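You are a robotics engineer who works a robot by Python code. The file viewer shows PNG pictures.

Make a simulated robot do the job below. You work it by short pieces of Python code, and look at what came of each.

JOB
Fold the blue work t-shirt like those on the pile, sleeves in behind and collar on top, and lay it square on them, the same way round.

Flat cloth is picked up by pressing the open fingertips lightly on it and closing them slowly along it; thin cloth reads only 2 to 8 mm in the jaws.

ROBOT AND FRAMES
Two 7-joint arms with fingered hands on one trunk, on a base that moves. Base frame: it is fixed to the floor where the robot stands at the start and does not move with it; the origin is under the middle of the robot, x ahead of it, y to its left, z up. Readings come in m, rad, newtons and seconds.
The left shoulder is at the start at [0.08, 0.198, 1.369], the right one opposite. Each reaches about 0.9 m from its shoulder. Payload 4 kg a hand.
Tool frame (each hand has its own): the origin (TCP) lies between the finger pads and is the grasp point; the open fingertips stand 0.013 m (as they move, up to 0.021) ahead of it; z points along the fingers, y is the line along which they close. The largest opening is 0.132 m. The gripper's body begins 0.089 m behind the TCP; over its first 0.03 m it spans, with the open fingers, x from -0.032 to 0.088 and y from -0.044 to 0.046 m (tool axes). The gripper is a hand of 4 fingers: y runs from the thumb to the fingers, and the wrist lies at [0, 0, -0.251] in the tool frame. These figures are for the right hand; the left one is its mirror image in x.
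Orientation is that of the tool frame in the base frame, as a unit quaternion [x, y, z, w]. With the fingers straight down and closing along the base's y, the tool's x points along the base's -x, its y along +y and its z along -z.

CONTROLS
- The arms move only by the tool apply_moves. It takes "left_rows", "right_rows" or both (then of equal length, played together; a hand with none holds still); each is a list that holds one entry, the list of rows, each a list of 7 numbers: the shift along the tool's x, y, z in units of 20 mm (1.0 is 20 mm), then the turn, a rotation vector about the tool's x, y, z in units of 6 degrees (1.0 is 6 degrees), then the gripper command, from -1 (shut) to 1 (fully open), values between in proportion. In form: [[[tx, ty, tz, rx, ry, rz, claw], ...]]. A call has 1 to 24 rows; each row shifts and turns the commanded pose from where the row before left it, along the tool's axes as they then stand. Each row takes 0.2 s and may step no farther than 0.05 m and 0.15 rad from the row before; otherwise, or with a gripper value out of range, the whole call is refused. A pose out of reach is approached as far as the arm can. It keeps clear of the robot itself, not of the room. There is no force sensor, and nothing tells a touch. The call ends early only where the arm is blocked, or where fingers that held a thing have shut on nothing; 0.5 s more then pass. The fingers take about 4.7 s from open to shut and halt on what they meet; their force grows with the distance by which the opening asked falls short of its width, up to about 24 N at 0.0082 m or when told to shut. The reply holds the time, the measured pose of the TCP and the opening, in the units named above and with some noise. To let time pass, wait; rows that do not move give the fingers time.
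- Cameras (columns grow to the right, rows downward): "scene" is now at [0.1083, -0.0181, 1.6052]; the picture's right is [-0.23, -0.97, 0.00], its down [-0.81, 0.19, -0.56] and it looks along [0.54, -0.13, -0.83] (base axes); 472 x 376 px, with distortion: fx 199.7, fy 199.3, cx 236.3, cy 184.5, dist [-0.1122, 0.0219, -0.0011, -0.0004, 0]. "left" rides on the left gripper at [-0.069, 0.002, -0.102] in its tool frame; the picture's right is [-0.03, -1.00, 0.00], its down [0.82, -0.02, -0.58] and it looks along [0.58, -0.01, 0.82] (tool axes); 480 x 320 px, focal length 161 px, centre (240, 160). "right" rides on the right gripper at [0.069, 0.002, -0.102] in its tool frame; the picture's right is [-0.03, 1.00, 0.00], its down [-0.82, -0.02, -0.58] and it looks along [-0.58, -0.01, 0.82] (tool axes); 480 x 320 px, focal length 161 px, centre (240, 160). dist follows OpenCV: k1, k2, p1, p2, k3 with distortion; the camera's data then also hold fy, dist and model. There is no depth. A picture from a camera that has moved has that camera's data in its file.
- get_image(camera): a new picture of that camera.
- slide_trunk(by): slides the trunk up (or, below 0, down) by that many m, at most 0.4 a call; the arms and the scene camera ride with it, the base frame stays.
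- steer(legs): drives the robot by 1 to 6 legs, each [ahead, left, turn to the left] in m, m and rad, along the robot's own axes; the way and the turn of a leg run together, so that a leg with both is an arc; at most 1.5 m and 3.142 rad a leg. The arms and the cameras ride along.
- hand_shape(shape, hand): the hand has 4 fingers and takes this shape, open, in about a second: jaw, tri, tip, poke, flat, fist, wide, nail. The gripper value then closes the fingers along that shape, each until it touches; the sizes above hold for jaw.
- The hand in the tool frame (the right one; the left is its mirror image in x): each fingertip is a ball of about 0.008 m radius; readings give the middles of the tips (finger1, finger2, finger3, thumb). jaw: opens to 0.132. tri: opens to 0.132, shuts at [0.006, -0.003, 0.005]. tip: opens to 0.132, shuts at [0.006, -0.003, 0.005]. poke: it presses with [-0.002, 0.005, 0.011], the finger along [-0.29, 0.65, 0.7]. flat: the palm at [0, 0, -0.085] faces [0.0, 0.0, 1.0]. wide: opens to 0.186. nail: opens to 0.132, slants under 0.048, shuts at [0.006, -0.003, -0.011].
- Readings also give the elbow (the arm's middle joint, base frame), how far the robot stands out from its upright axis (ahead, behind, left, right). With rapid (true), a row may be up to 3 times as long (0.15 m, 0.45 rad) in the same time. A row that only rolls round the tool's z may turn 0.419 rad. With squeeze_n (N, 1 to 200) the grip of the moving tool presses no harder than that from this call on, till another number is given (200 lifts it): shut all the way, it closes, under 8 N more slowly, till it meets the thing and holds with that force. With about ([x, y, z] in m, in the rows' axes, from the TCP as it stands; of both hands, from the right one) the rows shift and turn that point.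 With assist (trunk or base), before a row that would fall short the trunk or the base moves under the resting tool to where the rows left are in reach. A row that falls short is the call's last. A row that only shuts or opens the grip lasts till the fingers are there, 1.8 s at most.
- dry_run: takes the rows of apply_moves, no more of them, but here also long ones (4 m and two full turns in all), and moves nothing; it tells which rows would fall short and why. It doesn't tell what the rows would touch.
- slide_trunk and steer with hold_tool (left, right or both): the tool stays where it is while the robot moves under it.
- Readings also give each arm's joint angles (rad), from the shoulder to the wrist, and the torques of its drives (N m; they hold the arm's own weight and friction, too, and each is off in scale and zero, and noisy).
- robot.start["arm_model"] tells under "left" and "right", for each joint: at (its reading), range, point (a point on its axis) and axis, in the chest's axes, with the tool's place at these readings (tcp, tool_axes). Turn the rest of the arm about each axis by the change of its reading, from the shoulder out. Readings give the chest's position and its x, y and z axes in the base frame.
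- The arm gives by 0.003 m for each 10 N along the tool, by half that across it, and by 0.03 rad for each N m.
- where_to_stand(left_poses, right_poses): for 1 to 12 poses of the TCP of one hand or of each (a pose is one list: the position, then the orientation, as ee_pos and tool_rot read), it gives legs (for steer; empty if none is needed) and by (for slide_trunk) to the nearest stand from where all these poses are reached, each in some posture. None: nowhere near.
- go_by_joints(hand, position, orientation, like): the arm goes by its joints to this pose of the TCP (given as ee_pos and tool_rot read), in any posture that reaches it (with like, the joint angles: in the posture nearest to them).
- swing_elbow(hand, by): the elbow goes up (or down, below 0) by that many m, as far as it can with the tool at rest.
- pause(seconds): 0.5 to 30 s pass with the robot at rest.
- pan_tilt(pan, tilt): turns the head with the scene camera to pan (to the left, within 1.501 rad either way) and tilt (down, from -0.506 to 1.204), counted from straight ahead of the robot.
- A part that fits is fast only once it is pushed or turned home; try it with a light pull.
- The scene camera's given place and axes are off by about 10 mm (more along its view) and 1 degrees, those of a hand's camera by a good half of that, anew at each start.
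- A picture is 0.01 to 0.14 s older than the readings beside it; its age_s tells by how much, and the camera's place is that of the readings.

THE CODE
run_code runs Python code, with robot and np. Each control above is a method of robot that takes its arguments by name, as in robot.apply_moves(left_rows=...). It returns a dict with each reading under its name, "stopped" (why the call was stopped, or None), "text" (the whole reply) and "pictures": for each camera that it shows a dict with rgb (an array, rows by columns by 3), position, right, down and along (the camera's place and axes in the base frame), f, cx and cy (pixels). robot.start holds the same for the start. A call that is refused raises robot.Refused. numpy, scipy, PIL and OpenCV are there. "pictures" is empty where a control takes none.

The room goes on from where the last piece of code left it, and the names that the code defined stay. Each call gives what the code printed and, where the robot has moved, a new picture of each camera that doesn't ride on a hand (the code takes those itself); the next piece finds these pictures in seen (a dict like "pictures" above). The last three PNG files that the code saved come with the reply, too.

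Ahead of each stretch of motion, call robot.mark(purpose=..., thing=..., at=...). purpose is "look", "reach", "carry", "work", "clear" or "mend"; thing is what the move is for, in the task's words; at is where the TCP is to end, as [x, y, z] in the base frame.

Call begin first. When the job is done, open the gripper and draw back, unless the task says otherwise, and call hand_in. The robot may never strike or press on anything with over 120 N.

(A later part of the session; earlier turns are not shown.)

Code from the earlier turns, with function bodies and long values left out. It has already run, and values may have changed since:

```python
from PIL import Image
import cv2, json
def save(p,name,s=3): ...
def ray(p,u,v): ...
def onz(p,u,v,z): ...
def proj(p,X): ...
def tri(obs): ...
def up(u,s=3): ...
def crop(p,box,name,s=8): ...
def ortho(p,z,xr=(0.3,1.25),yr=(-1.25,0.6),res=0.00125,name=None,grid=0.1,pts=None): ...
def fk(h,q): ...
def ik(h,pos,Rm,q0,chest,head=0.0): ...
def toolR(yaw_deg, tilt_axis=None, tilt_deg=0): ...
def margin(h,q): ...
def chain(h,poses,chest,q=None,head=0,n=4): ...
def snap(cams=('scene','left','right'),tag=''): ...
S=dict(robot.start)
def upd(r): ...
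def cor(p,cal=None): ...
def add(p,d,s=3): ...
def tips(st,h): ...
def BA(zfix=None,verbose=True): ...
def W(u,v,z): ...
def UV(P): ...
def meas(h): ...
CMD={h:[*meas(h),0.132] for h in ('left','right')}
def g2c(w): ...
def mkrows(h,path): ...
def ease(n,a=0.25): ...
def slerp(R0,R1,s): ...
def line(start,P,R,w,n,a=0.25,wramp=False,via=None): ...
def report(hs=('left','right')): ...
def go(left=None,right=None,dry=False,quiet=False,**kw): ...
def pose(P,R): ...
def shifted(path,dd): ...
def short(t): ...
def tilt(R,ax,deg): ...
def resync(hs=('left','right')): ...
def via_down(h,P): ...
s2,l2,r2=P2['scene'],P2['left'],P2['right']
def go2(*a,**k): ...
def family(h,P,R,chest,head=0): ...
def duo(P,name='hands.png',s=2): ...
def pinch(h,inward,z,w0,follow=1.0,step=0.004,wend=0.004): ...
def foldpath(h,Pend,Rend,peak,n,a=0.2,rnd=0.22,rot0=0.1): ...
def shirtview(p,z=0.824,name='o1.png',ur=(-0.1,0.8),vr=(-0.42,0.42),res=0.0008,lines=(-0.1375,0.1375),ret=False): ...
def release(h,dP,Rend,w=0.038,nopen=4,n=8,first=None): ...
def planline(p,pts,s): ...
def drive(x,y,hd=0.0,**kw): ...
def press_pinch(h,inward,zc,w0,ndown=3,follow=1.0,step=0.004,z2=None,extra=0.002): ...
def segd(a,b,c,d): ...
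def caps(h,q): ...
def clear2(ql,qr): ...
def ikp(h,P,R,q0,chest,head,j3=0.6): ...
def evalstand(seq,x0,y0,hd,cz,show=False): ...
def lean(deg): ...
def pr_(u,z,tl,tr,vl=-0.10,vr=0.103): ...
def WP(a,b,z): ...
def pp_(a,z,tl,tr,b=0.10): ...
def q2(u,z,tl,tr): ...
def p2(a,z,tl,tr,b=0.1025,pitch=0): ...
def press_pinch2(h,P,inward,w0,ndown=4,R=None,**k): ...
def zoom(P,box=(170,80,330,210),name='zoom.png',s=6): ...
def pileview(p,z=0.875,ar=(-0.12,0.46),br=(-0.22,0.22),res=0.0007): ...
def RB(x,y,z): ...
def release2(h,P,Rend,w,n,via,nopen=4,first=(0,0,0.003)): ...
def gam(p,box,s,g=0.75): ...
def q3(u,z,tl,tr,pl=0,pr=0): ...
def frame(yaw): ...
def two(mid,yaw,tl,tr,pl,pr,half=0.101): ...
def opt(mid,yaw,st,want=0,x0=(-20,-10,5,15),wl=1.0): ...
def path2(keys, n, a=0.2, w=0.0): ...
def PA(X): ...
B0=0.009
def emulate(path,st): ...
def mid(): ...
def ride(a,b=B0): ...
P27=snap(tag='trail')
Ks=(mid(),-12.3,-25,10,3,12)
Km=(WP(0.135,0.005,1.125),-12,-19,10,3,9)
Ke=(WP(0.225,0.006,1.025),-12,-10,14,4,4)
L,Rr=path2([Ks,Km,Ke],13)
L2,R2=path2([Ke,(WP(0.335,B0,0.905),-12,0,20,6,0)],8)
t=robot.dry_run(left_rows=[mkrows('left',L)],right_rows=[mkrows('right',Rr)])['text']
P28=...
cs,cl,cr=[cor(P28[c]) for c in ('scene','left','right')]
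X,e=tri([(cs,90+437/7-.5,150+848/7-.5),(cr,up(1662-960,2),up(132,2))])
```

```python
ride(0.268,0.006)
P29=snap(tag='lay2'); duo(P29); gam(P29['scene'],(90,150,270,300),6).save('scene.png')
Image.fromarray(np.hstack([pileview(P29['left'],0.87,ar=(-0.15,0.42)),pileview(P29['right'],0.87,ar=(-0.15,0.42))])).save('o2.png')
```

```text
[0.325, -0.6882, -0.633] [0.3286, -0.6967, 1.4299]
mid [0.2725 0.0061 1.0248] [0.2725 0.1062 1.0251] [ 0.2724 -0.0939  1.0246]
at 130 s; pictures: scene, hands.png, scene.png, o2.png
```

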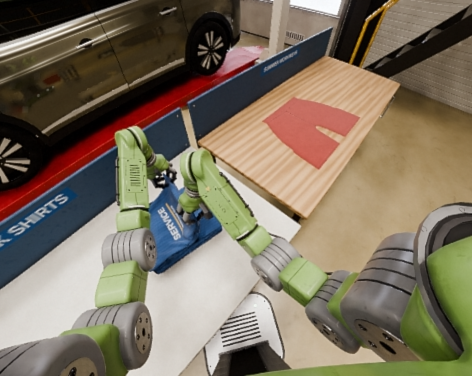

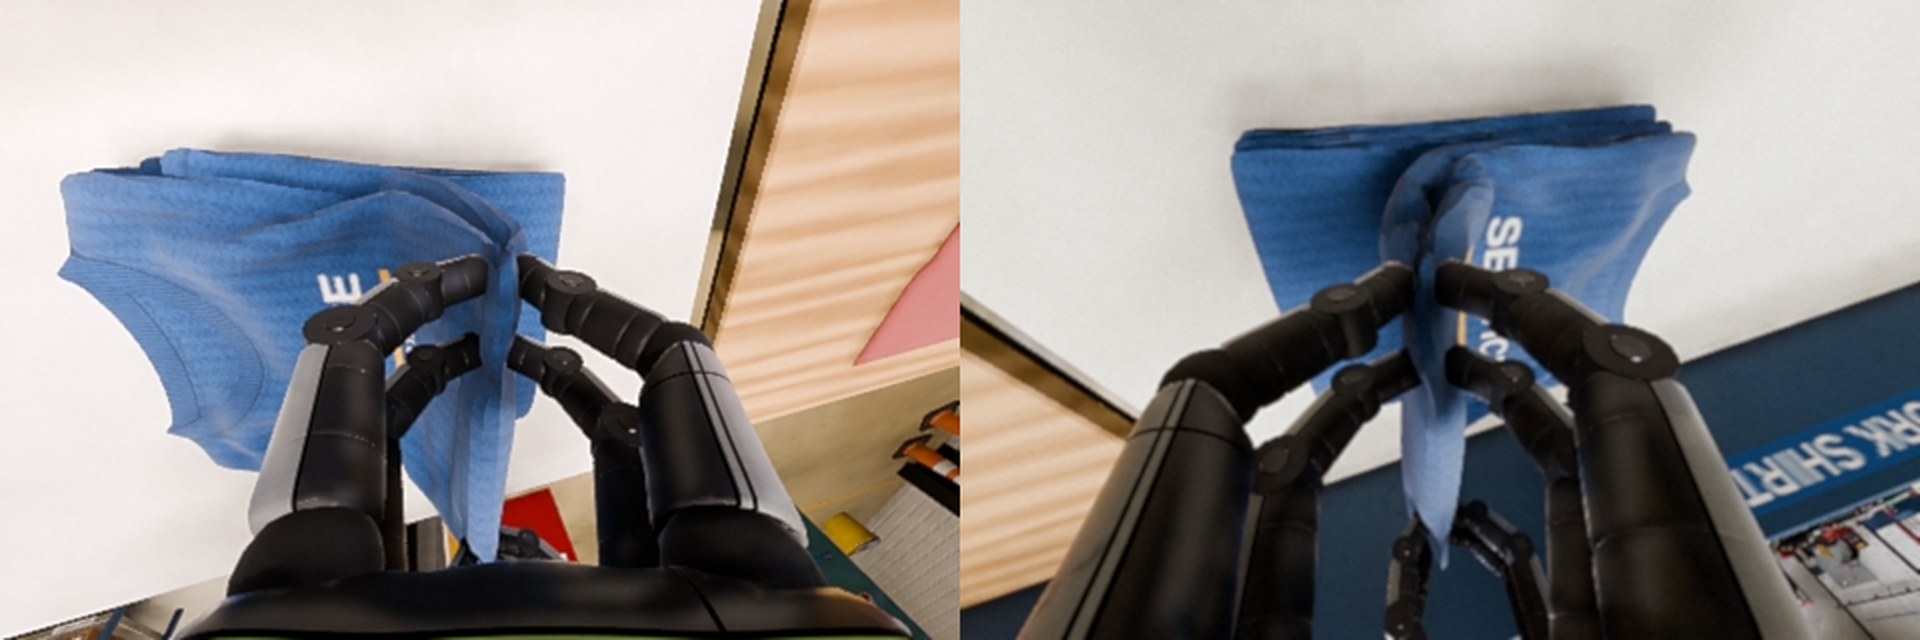

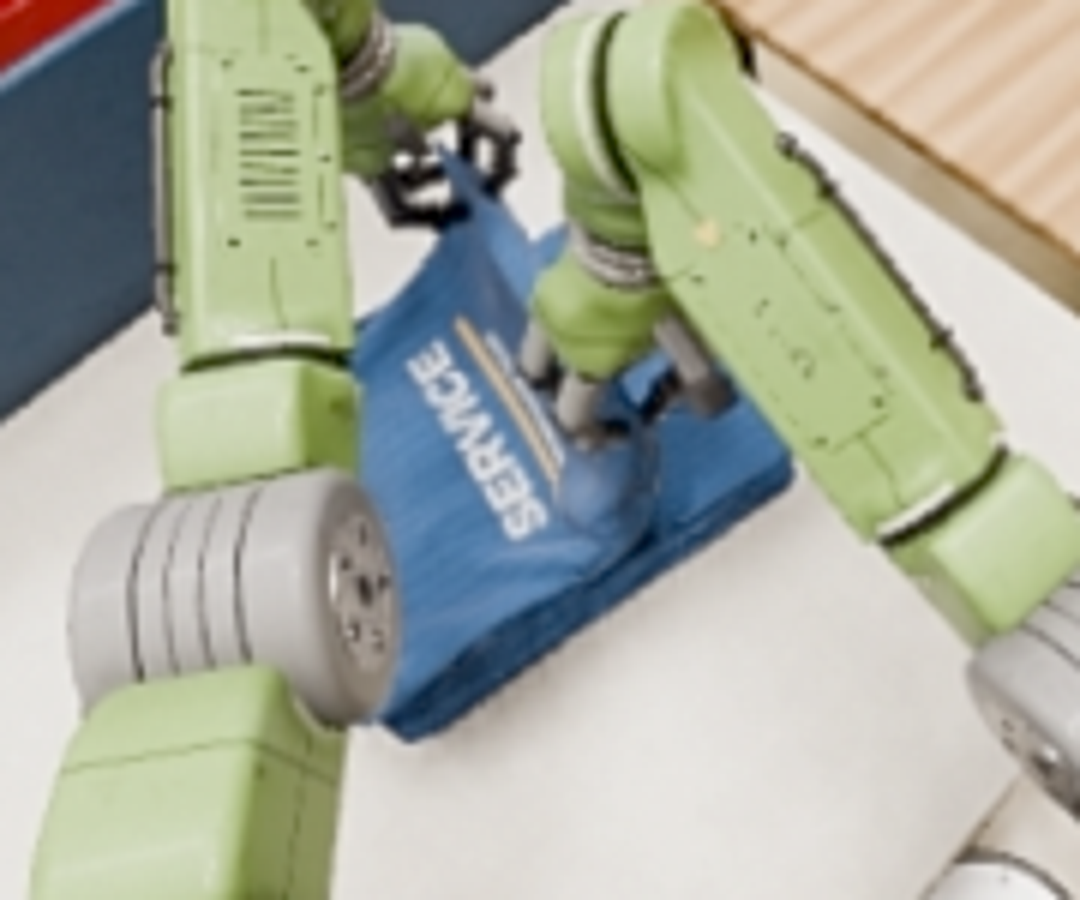

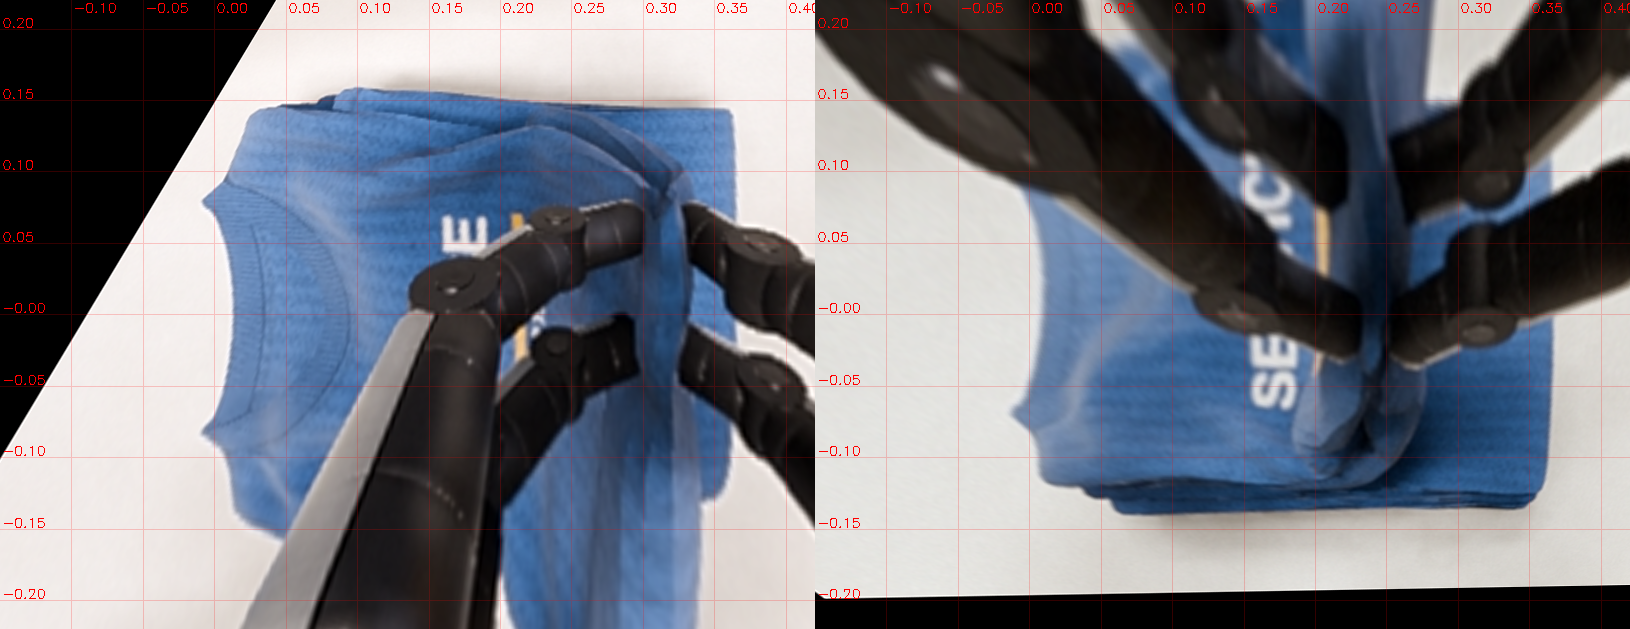

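```python
Ks=(mid(),-12,-10,14,4,4)
for el,epl in [(15,6),(10,6),(5,6),(0,6)]:
    Ke=(WP(0.352,0.008,0.915),-12,el,24,epl,0); L,Rr=path2([Ks,Ke],11)
    t=robot.dry_run(left_rows=[mkrows('left',L)],right_rows=[mkrows('right',Rr)])['text']; print(el,short(t))
    if 'every row' in t: break
if 'every row' in t:
    go2(L,Rr); P30=snap(tag='lay3'); duo(P30); gam(P30['scene'],(90,150,270,300),6).save('scene.png')
    Image.fromarray(np.hstack([pileview(P30['left'],0.885,ar=(-0.1,0.47)),pileview(P30['right'],0.885,ar=(-0.1,0.47))])).save('o2.png')
```

```text
15 left hand would fall short: row 9, 10 (row 9: the arm is stretched; short by 0.01 m and 0.035 rad; the last pose is in reach with the trunk moved by -0.2 m; with assist t
10 left hand would fall short: row 10, 11 (row 10: the arm is stretched; short by 0.009 m and 0.017 rad; the last pose is in reach with the trunk moved by -0.2 m; with assis
5 every row is in reach
left pos [ 0.9126 -1.0221  0.9155] uv [1.2423 0.0231] err mm [0.8 1.4 0.5] rot [-0.3 -0.1 -0.1] w 0.0131 
   q [-0.255, 1.016, -0.028, 0.323, 2.559, 1.522, -1.299] tau [-0.48, 20.5, 11.29, 5.49, -0.19, -0.26, 0.0] 
   tips [[-0.0179, 0.0096, 0.0027], [0.019, 0.0084, 0.003], [0.0172, -0.0105, 0.0026], [-0.0195, -0.0099, 0.0031]] tipz [0.9075 0.9032 0.9022 0.9057]
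right pos [ 0.7156 -0.9785  0.9158] uv [ 1.1839 -0.1701] err mm [0.4 3.2 0.8] rot [-0.2 -0.   0.1] w 0.0147 
   q [-0.229, 0.14, 0.452, 1.105, 2.782, 2.197, 0.665] tau [-0.35, 15.97, 9.86, 5.69, 0.52, 0.58, 0.15] 
   tips [[0.0182, 0.0082, 0.0018], [-0.018, 0.0104, 0.004], [-0.0181, -0.0092, 0.0014], [0.0184, -0.0109, 0.0032]] tipz [0.9094 0.9084 0.9028 0.9004]
at 133 s; pictures: scene, hands.png, scene.png, o2.png
```

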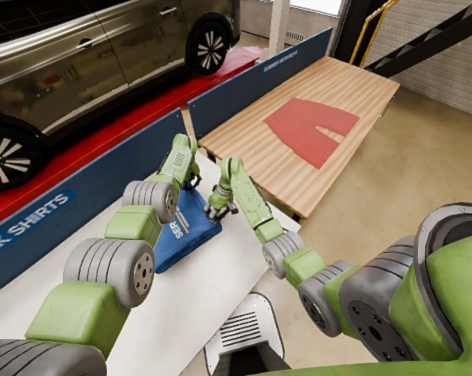

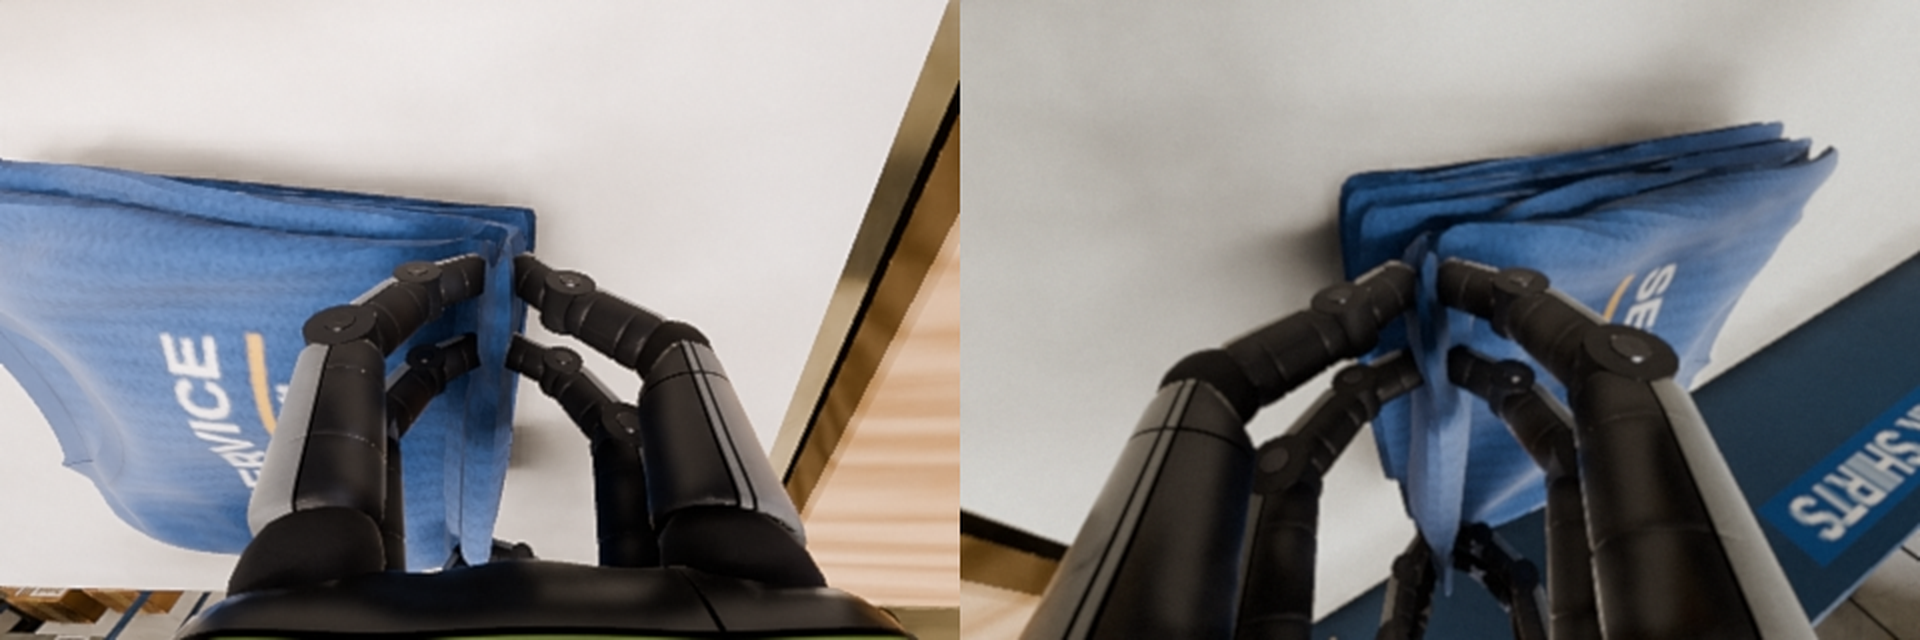

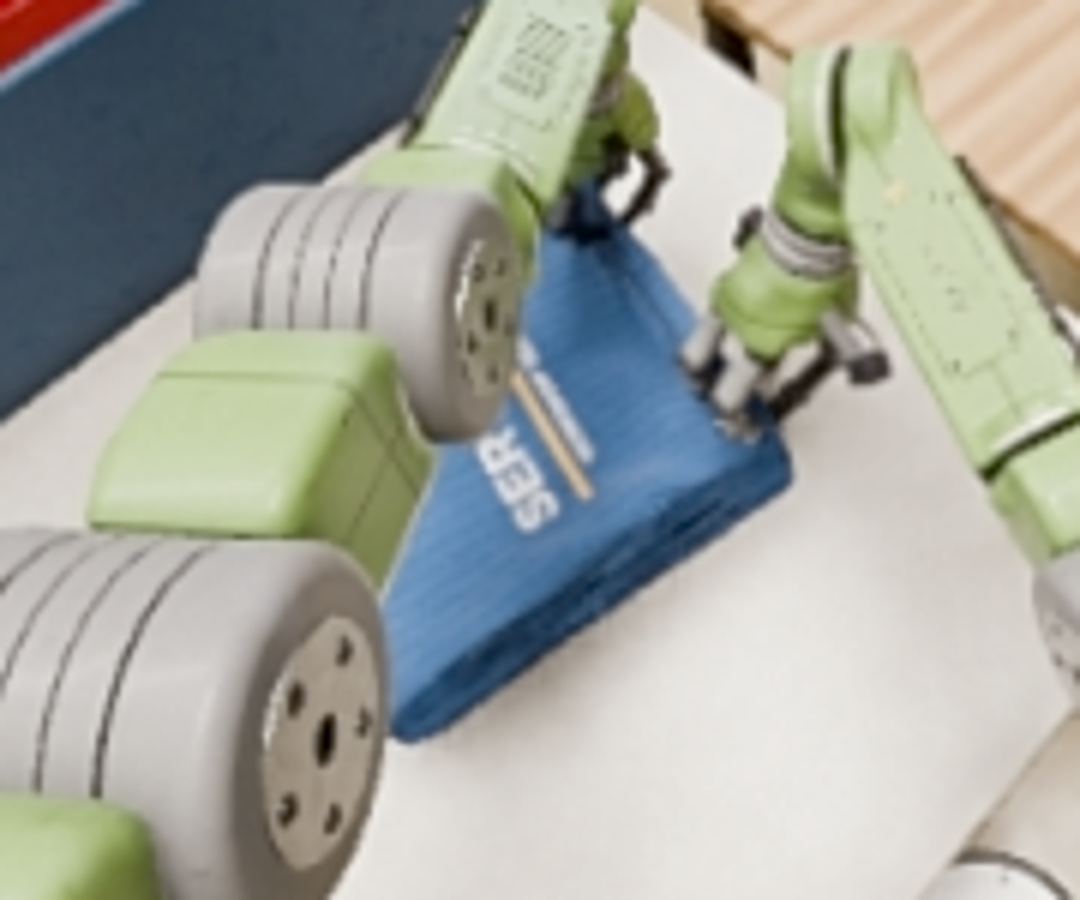

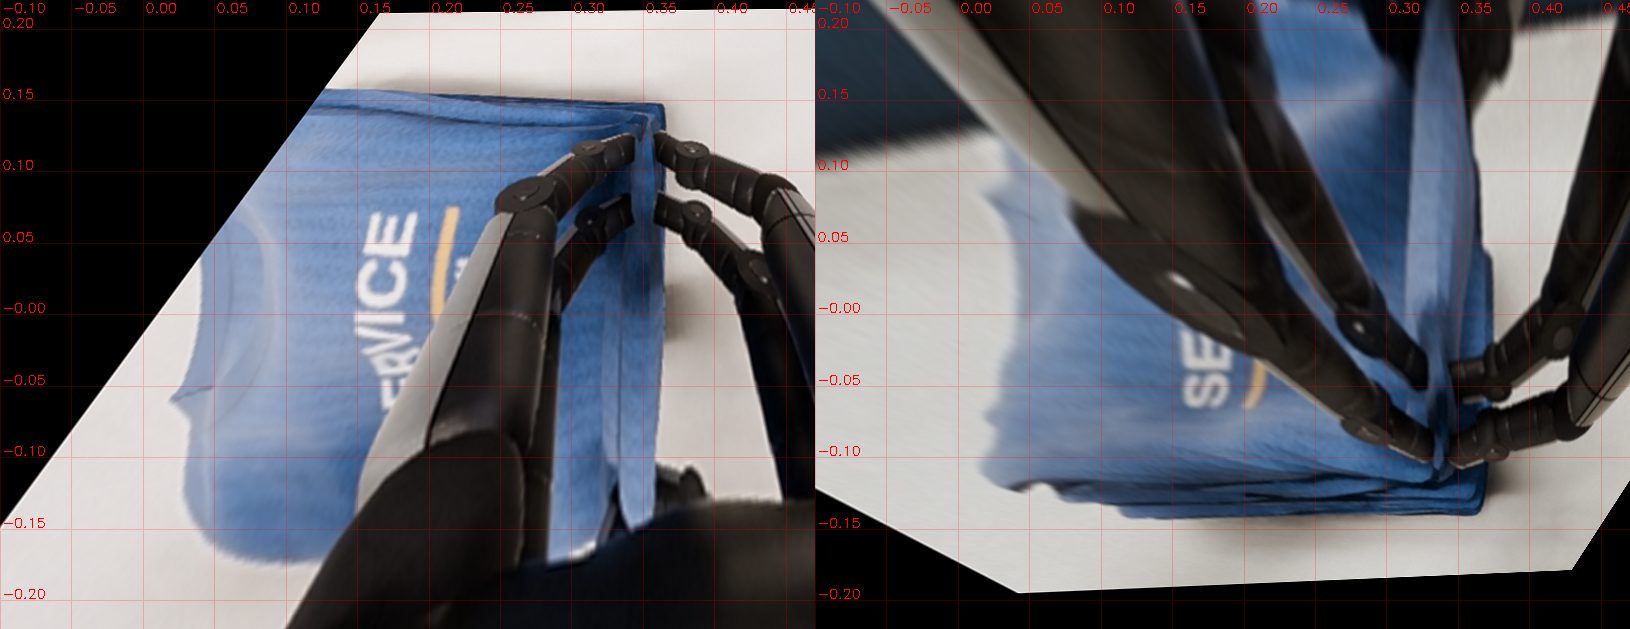

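```python
Ke=(WP(0.352,0.008,0.915),-12,5,24,6,0); K1=(WP(0.370,0.008,0.915),-12,-1,22,6,0)
L,Rr=path2([Ke,K1],6,a=0,w=0.04)
K2=(WP(0.392,0.008,0.935),-12,-10,18,8,0); K3=(WP(0.37,0.0,1.0),-12,-15,10,8,5); K4=(WP(0.33,-0.01,1.04),-12,-15,5,8,10)
L2,R2=path2([K1,K2,K3,K4],11,w=0.05); L+=L2; Rr+=R2
t=robot.dry_run(left_rows=[mkrows('left',L)],right_rows=[mkrows('right',Rr)])['text']; print(short(t))
if 'every row' in t:
    robot.mark(purpose='clear',thing='folded blue work t-shirt on the pile',at=[float(x) for x in L[-1][0]])
    go2(L,Rr); P31=snap(tag='rel4'); duo(P31); gam(P31['scene'],(90,150,270,300),6).save('scene.png')
    Image.fromarray(np.hstack([pileview(P31['left'],0.89,ar=(-0.1,0.47)),pileview(P31['right'],0.89,ar=(-0.1,0.47))])).save('o2.png')
```

```text
every row is in reach
left pos [ 0.8989 -0.9941  1.0412] uv [1.2134 0.0115] err mm [0.2 4.2 1.2] rot [-0.4  0.2  0.2] w 0.0488 
   q [-0.113, 0.365, 0.499, 1.129, 2.555, 2.152, -1.747] tau [-0.72, 15.07, 11.46, 6.08, 0.06, 0.1, -0.09] 
   tips [[-0.0187, 0.0329, 0.0056], [0.018, 0.0335, 0.0052], [0.0189, -0.0322, 0.0052], [-0.0191, -0.0328, 0.0061]] tipz [1.0218 1.017  1.0341 1.0386]
right pos [ 0.703  -0.952   1.0407] uv [ 1.1565 -0.1806] err mm [0.9 4.5 0.7] rot [0.1 0.  0. ] w 0.0499 
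   q [-0.459, -0.176, 0.88, 1.421, 2.224, 2.529, 0.634] tau [0.39, 13.22, 10.34, 5.45, 0.28, 0.32, 0.04] 
   tips [[0.0185, 0.034, 0.0055], [-0.0179, 0.0329, 0.0048], [-0.0177, -0.0335, 0.0056], [0.018, -0.0327, 0.0052]] tipz [1.0271 1.034  1.0273 1.0216]
at 137 s; pictures: scene, hands.png, scene.png, o2.png
```

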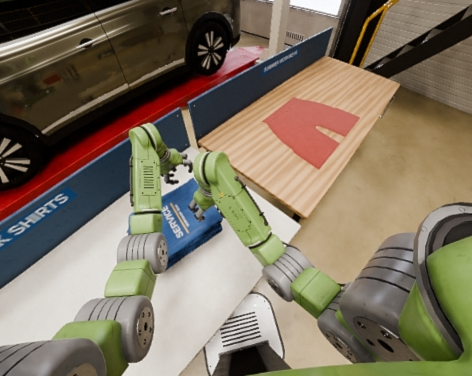

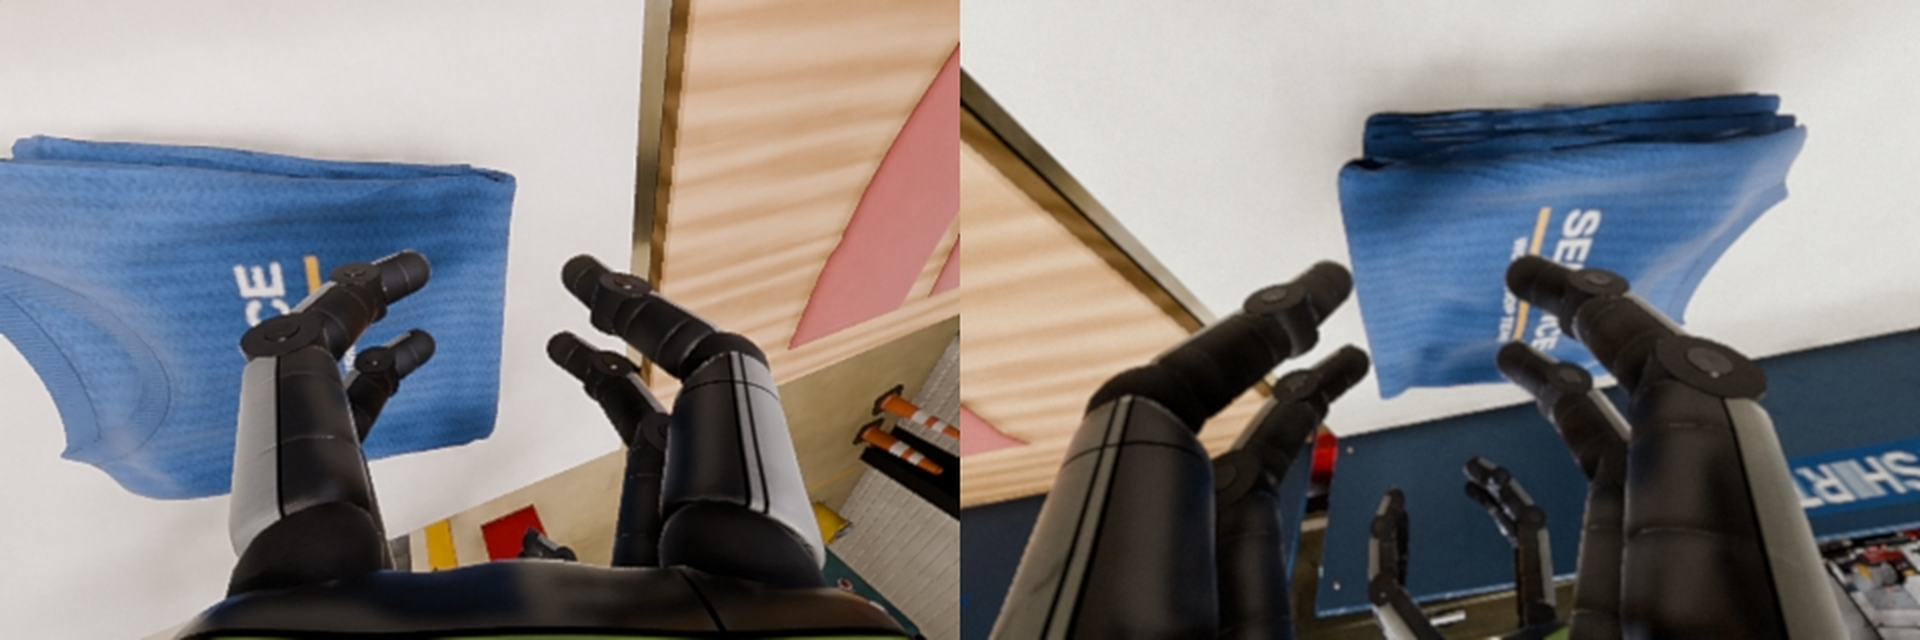

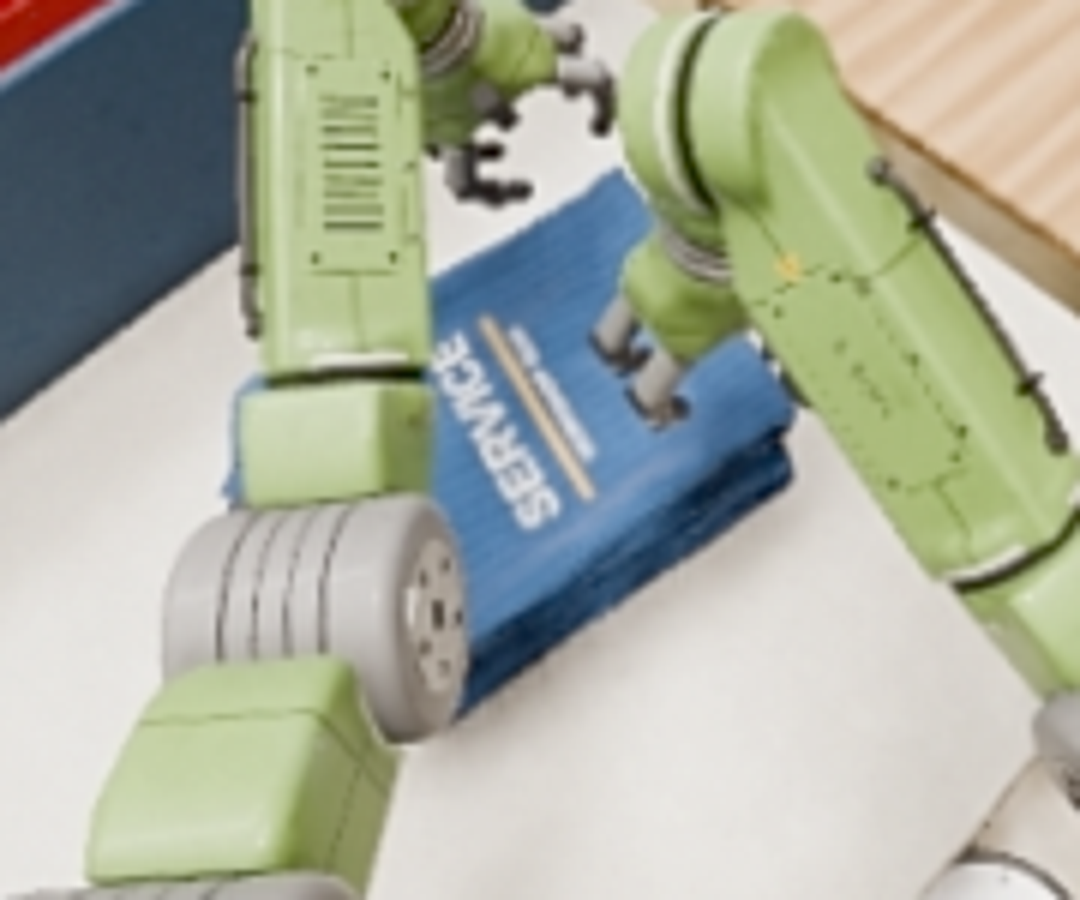

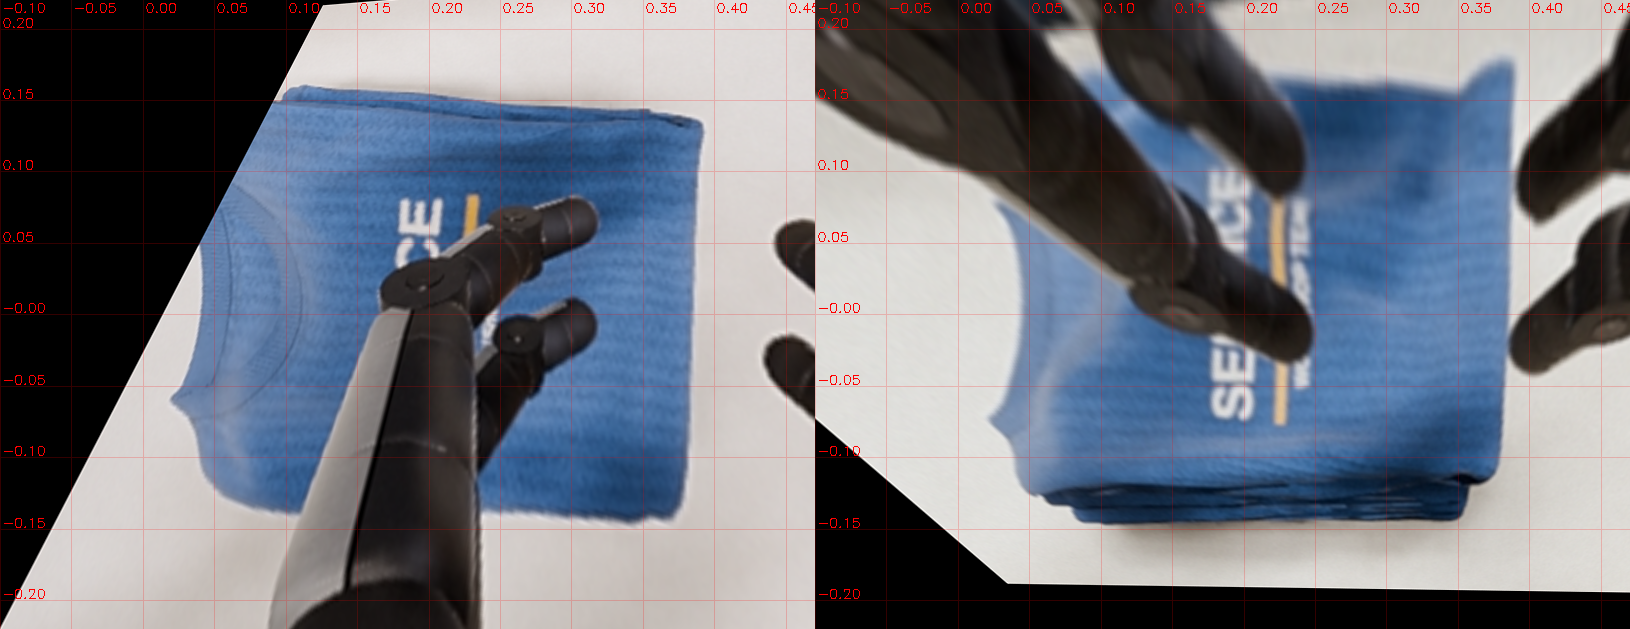

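```python
hd=np.degrees(S['robot x, y, heading'][2])
PL,PR=RB(0.42,0.19,1.06),RB(0.40,-0.17,1.06); Rn=tilt(toolR(hd+10),frame(hd)[0],10)
L=line(CMD['left'],PL,Rn,0.132,16,via=[CMD['left'][0]+[0,0.08,0.04]]); Rr=line(CMD['right'],PR,Rn,0.132,16,via=[CMD['right'][0]+[-0.05,-0.06,0.03]])
t=robot.dry_run(left_rows=[mkrows('left',L)],right_rows=[mkrows('right',Rr)])['text']; print(short(t),PL,PR)
if 'every row' in t:
    robot.mark(purpose='clear',thing='folded blue work t-shirt on the pile',at=[float(x) for x in PL])
    r=go2(L,Rr,quiet=True); P32=snap(tag='back1')
    if not r.get('stopped'):
        drive(0.17,-0.78,np.radians(-6)); P33=snap(tag='back2'); duo(P32)
        gam(P33['scene'],(140,110,300,250),8,0.85).save('scene.png')
        Image.fromarray(np.hstack([pileview(P33['scene'],0.895,ar=(-0.1,0.47)),pileview(P32['right'],0.895,ar=(-0.1,0.47))])).save('o2.png')
```

```text
every row is in reach [ 0.776  -0.7835  1.06  ] [ 0.5469 -1.0619  1.06  ]
[0.1696, -0.7803, -0.109] [0.1707, -0.7835, 1.4329]
at 144 s; pictures: scene, hands.png, scene.png, o2.png
```

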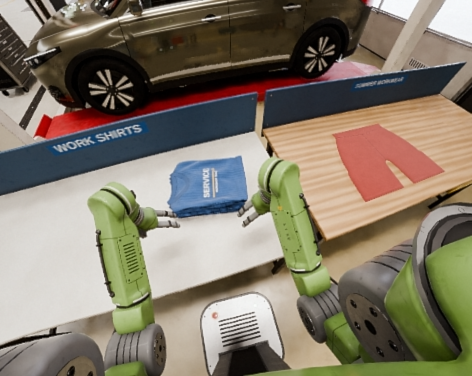

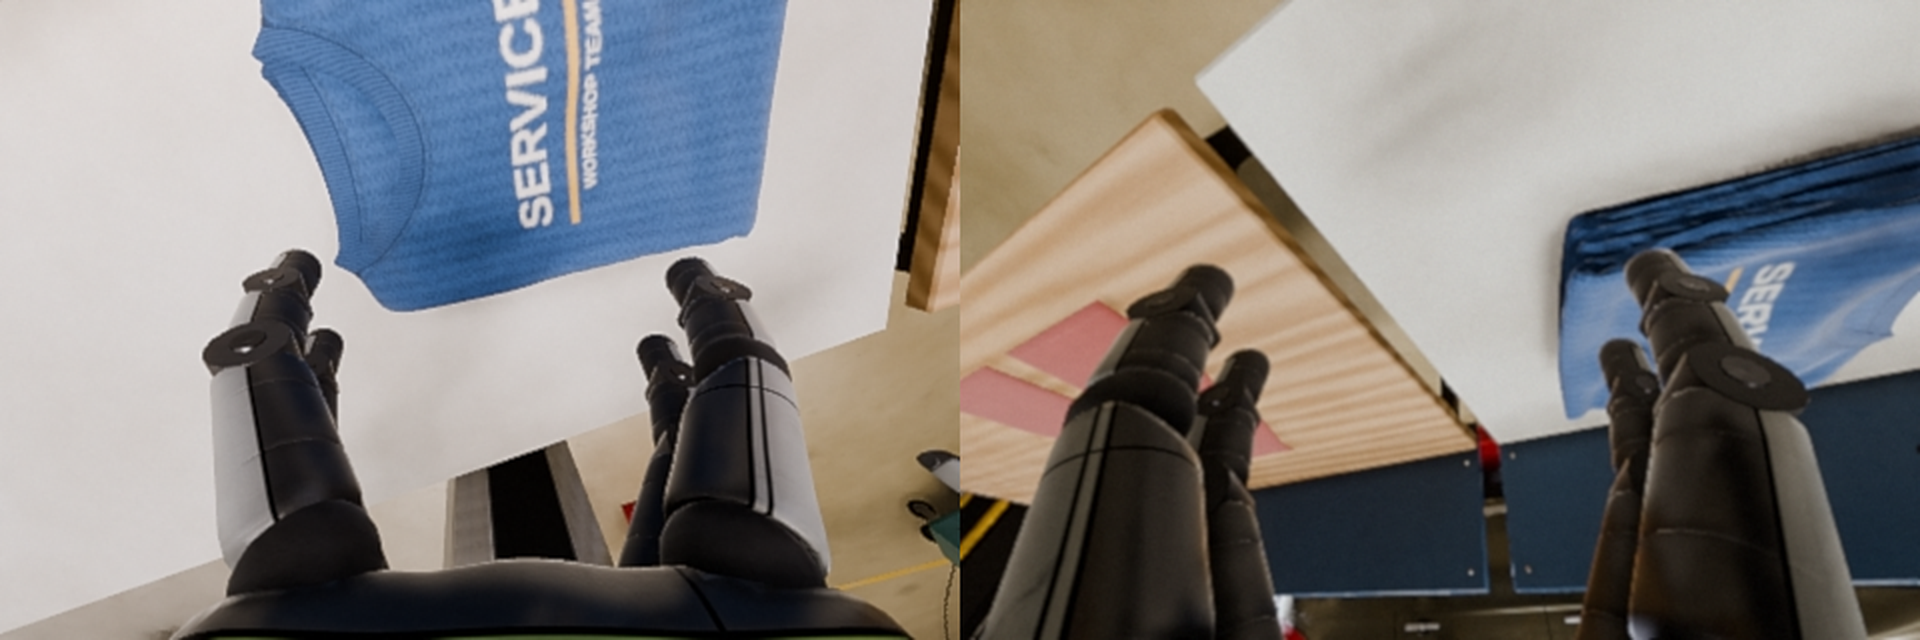

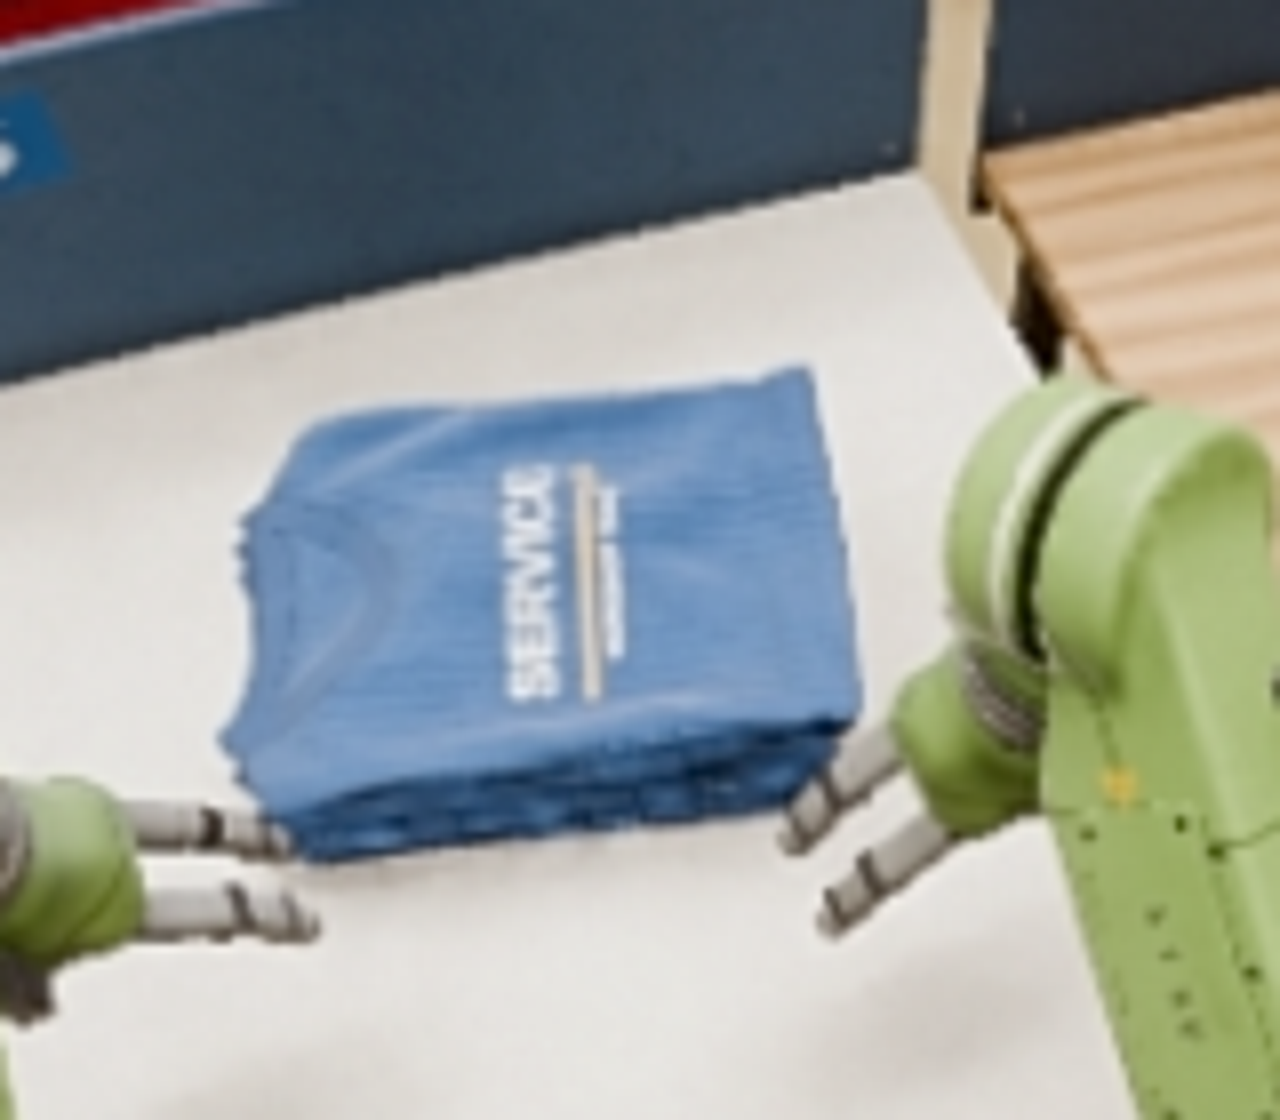

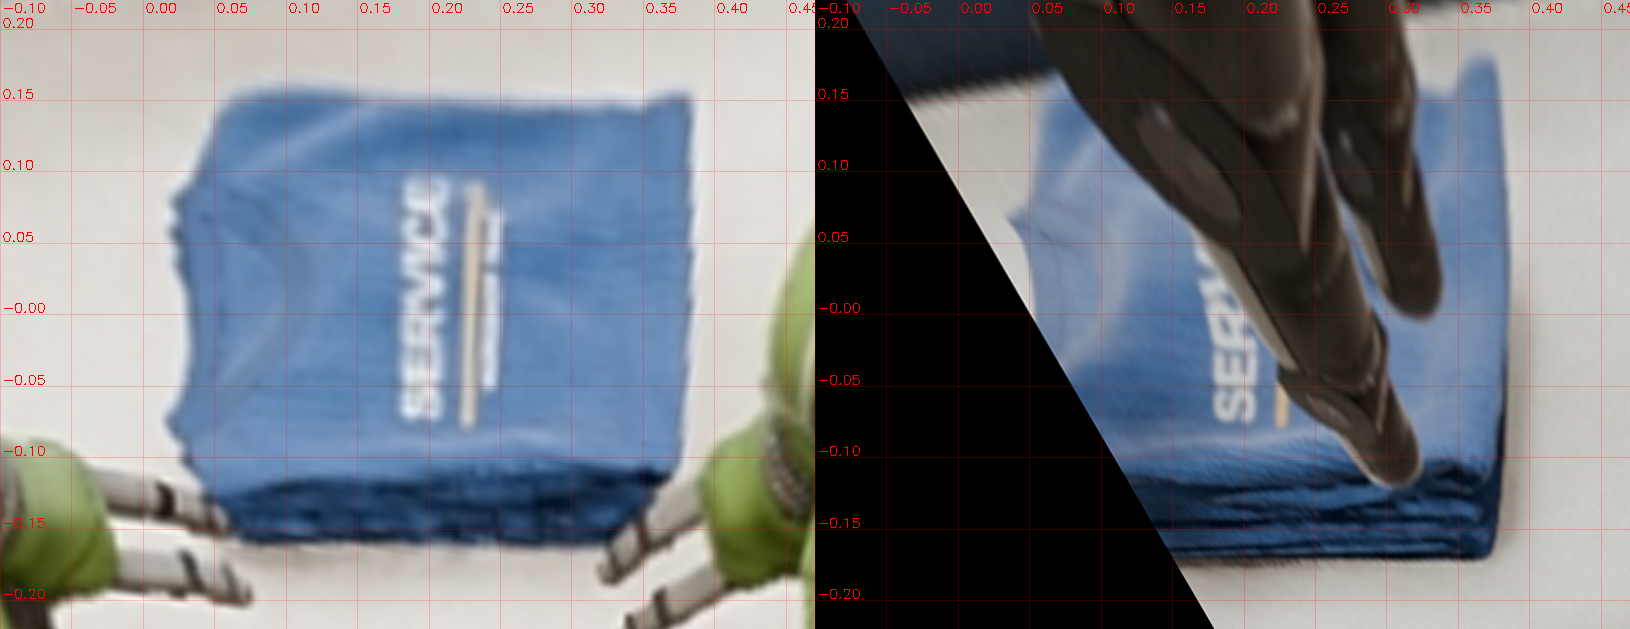

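```python
gam(P33['right'],(100,140,380,300),6,0.7).save('right.png')
for z in np.arange(0.88,0.925,0.005):
    a=pileview(P33['scene'],z,ar=(0.16,0.26),br=(-0.08,0.03),res=0.002).astype(float).mean(2); b=pileview(P32['left'],z,ar=(0.16,0.26),br=(-0.08,0.03),res=0.002).astype(float).mean(2)
    print(round(z,3),round(np.corrcoef(a[14:,14:].ravel(),cv2.GaussianBlur(b,(0,0),1.2)[14:,14:].ravel())[0,1],2),end='; ')
Image.fromarray(np.hstack([pileview(s2,0.822,ar=(-0.1,0.47)),pileview(P33['scene'],0.822,ar=(-0.1,0.47))])).save('o2.png')
print(S['left_grip_width'],S['right_grip_width'],S['left_ee_pos'],S['right_ee_pos'])
```

```text
0.88 0.27; 0.885 0.43; 0.89 0.64; 0.895 0.77; 0.9 0.71; 0.905 0.5; 0.91 0.3; 0.915 0.16; 0.92 0.09; 0.925 0.05; 0.1315 0.1317 [0.6042, -0.6341, 1.0609] [0.5461, -0.9902, 1.0615]
at 144 s; pictures: right.png, o2.png
```

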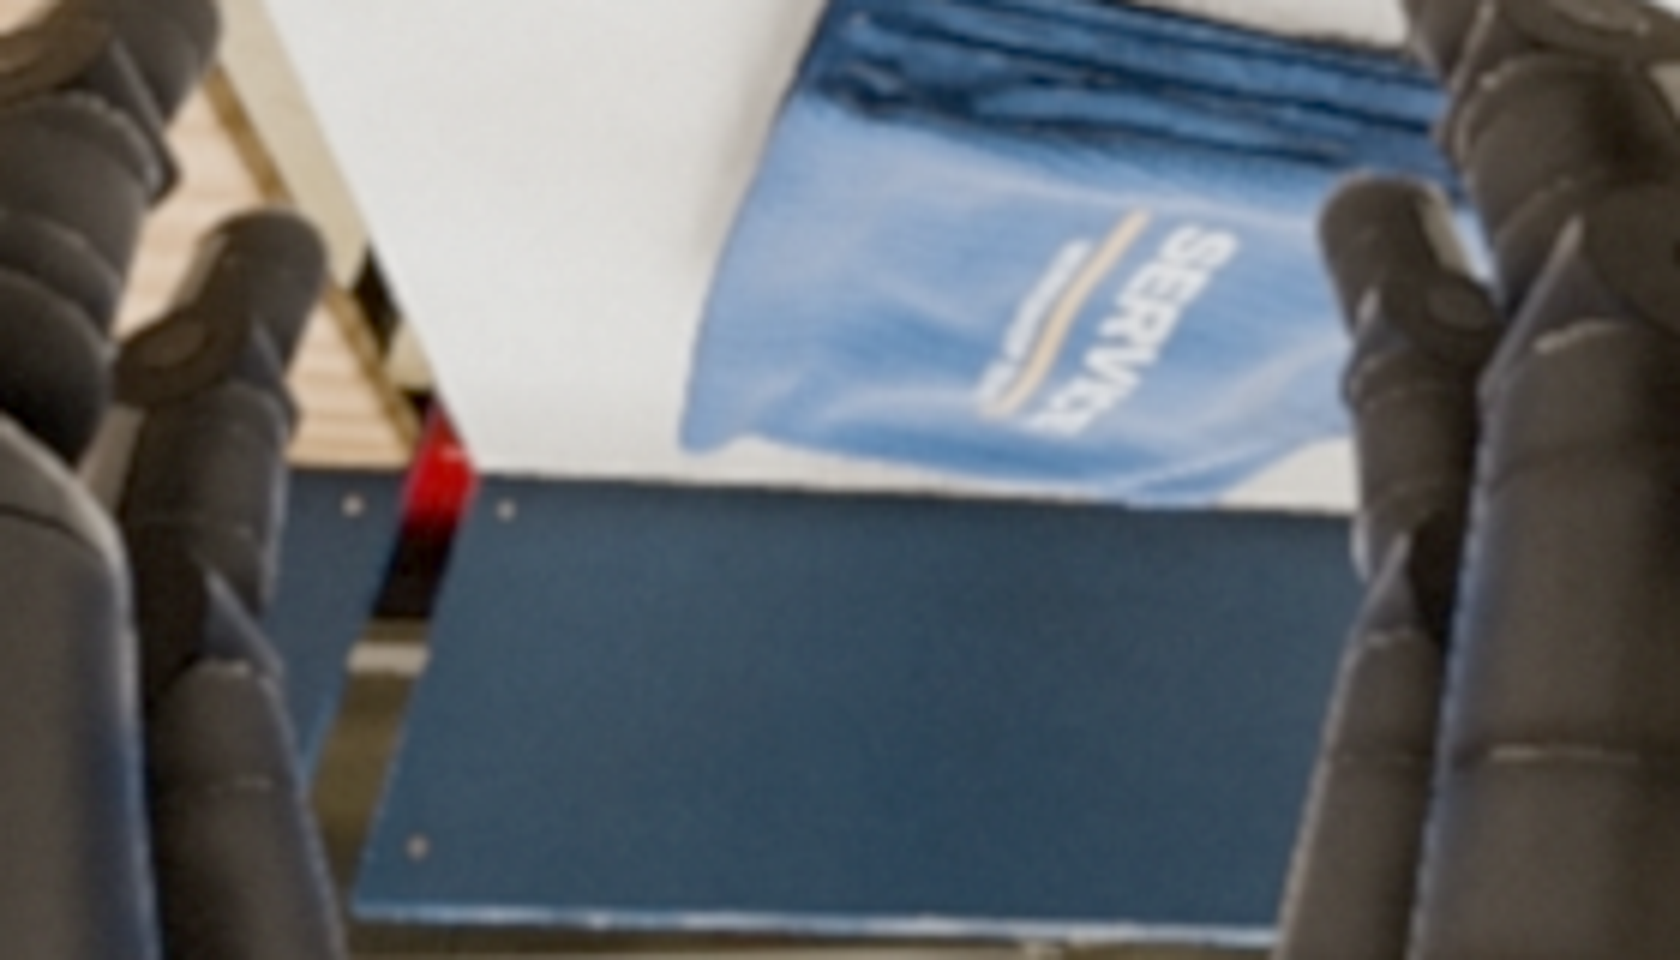

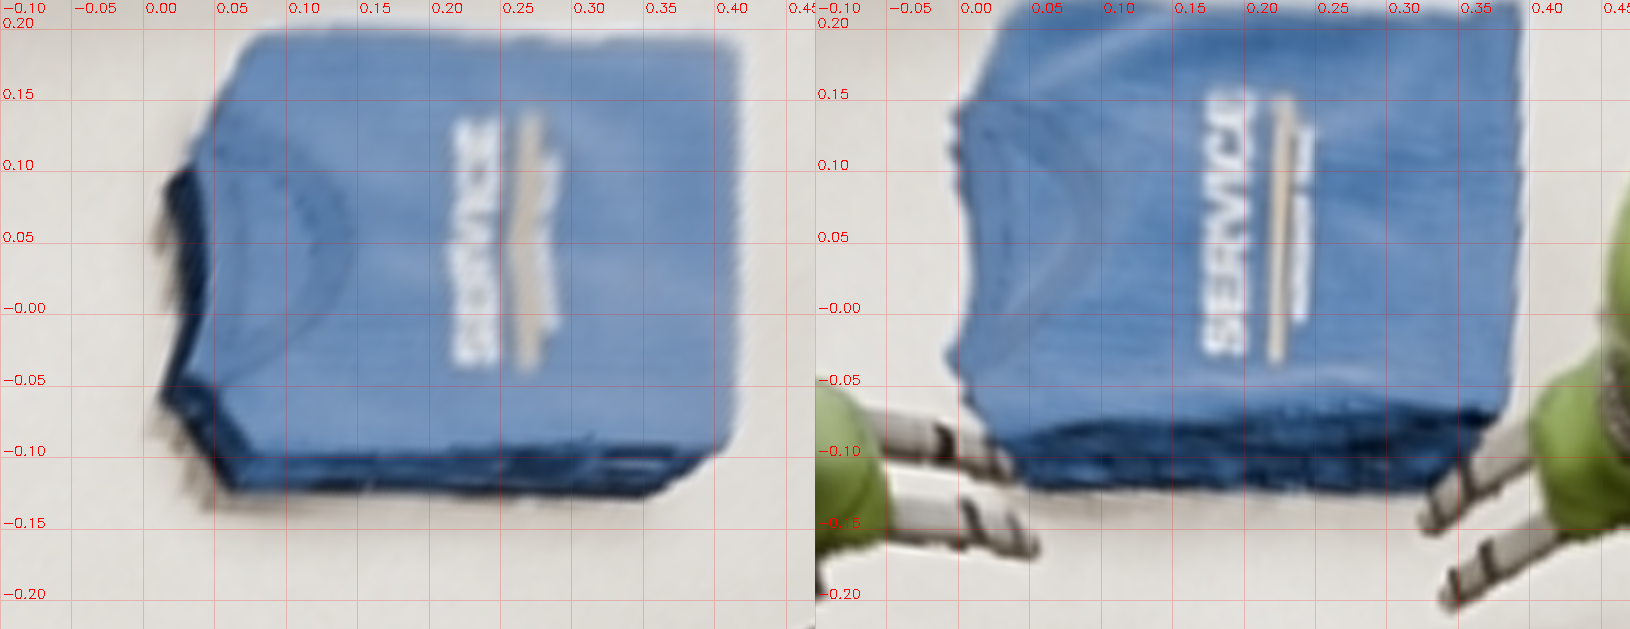

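Request:
hand_in()

```text
Handed in.
```

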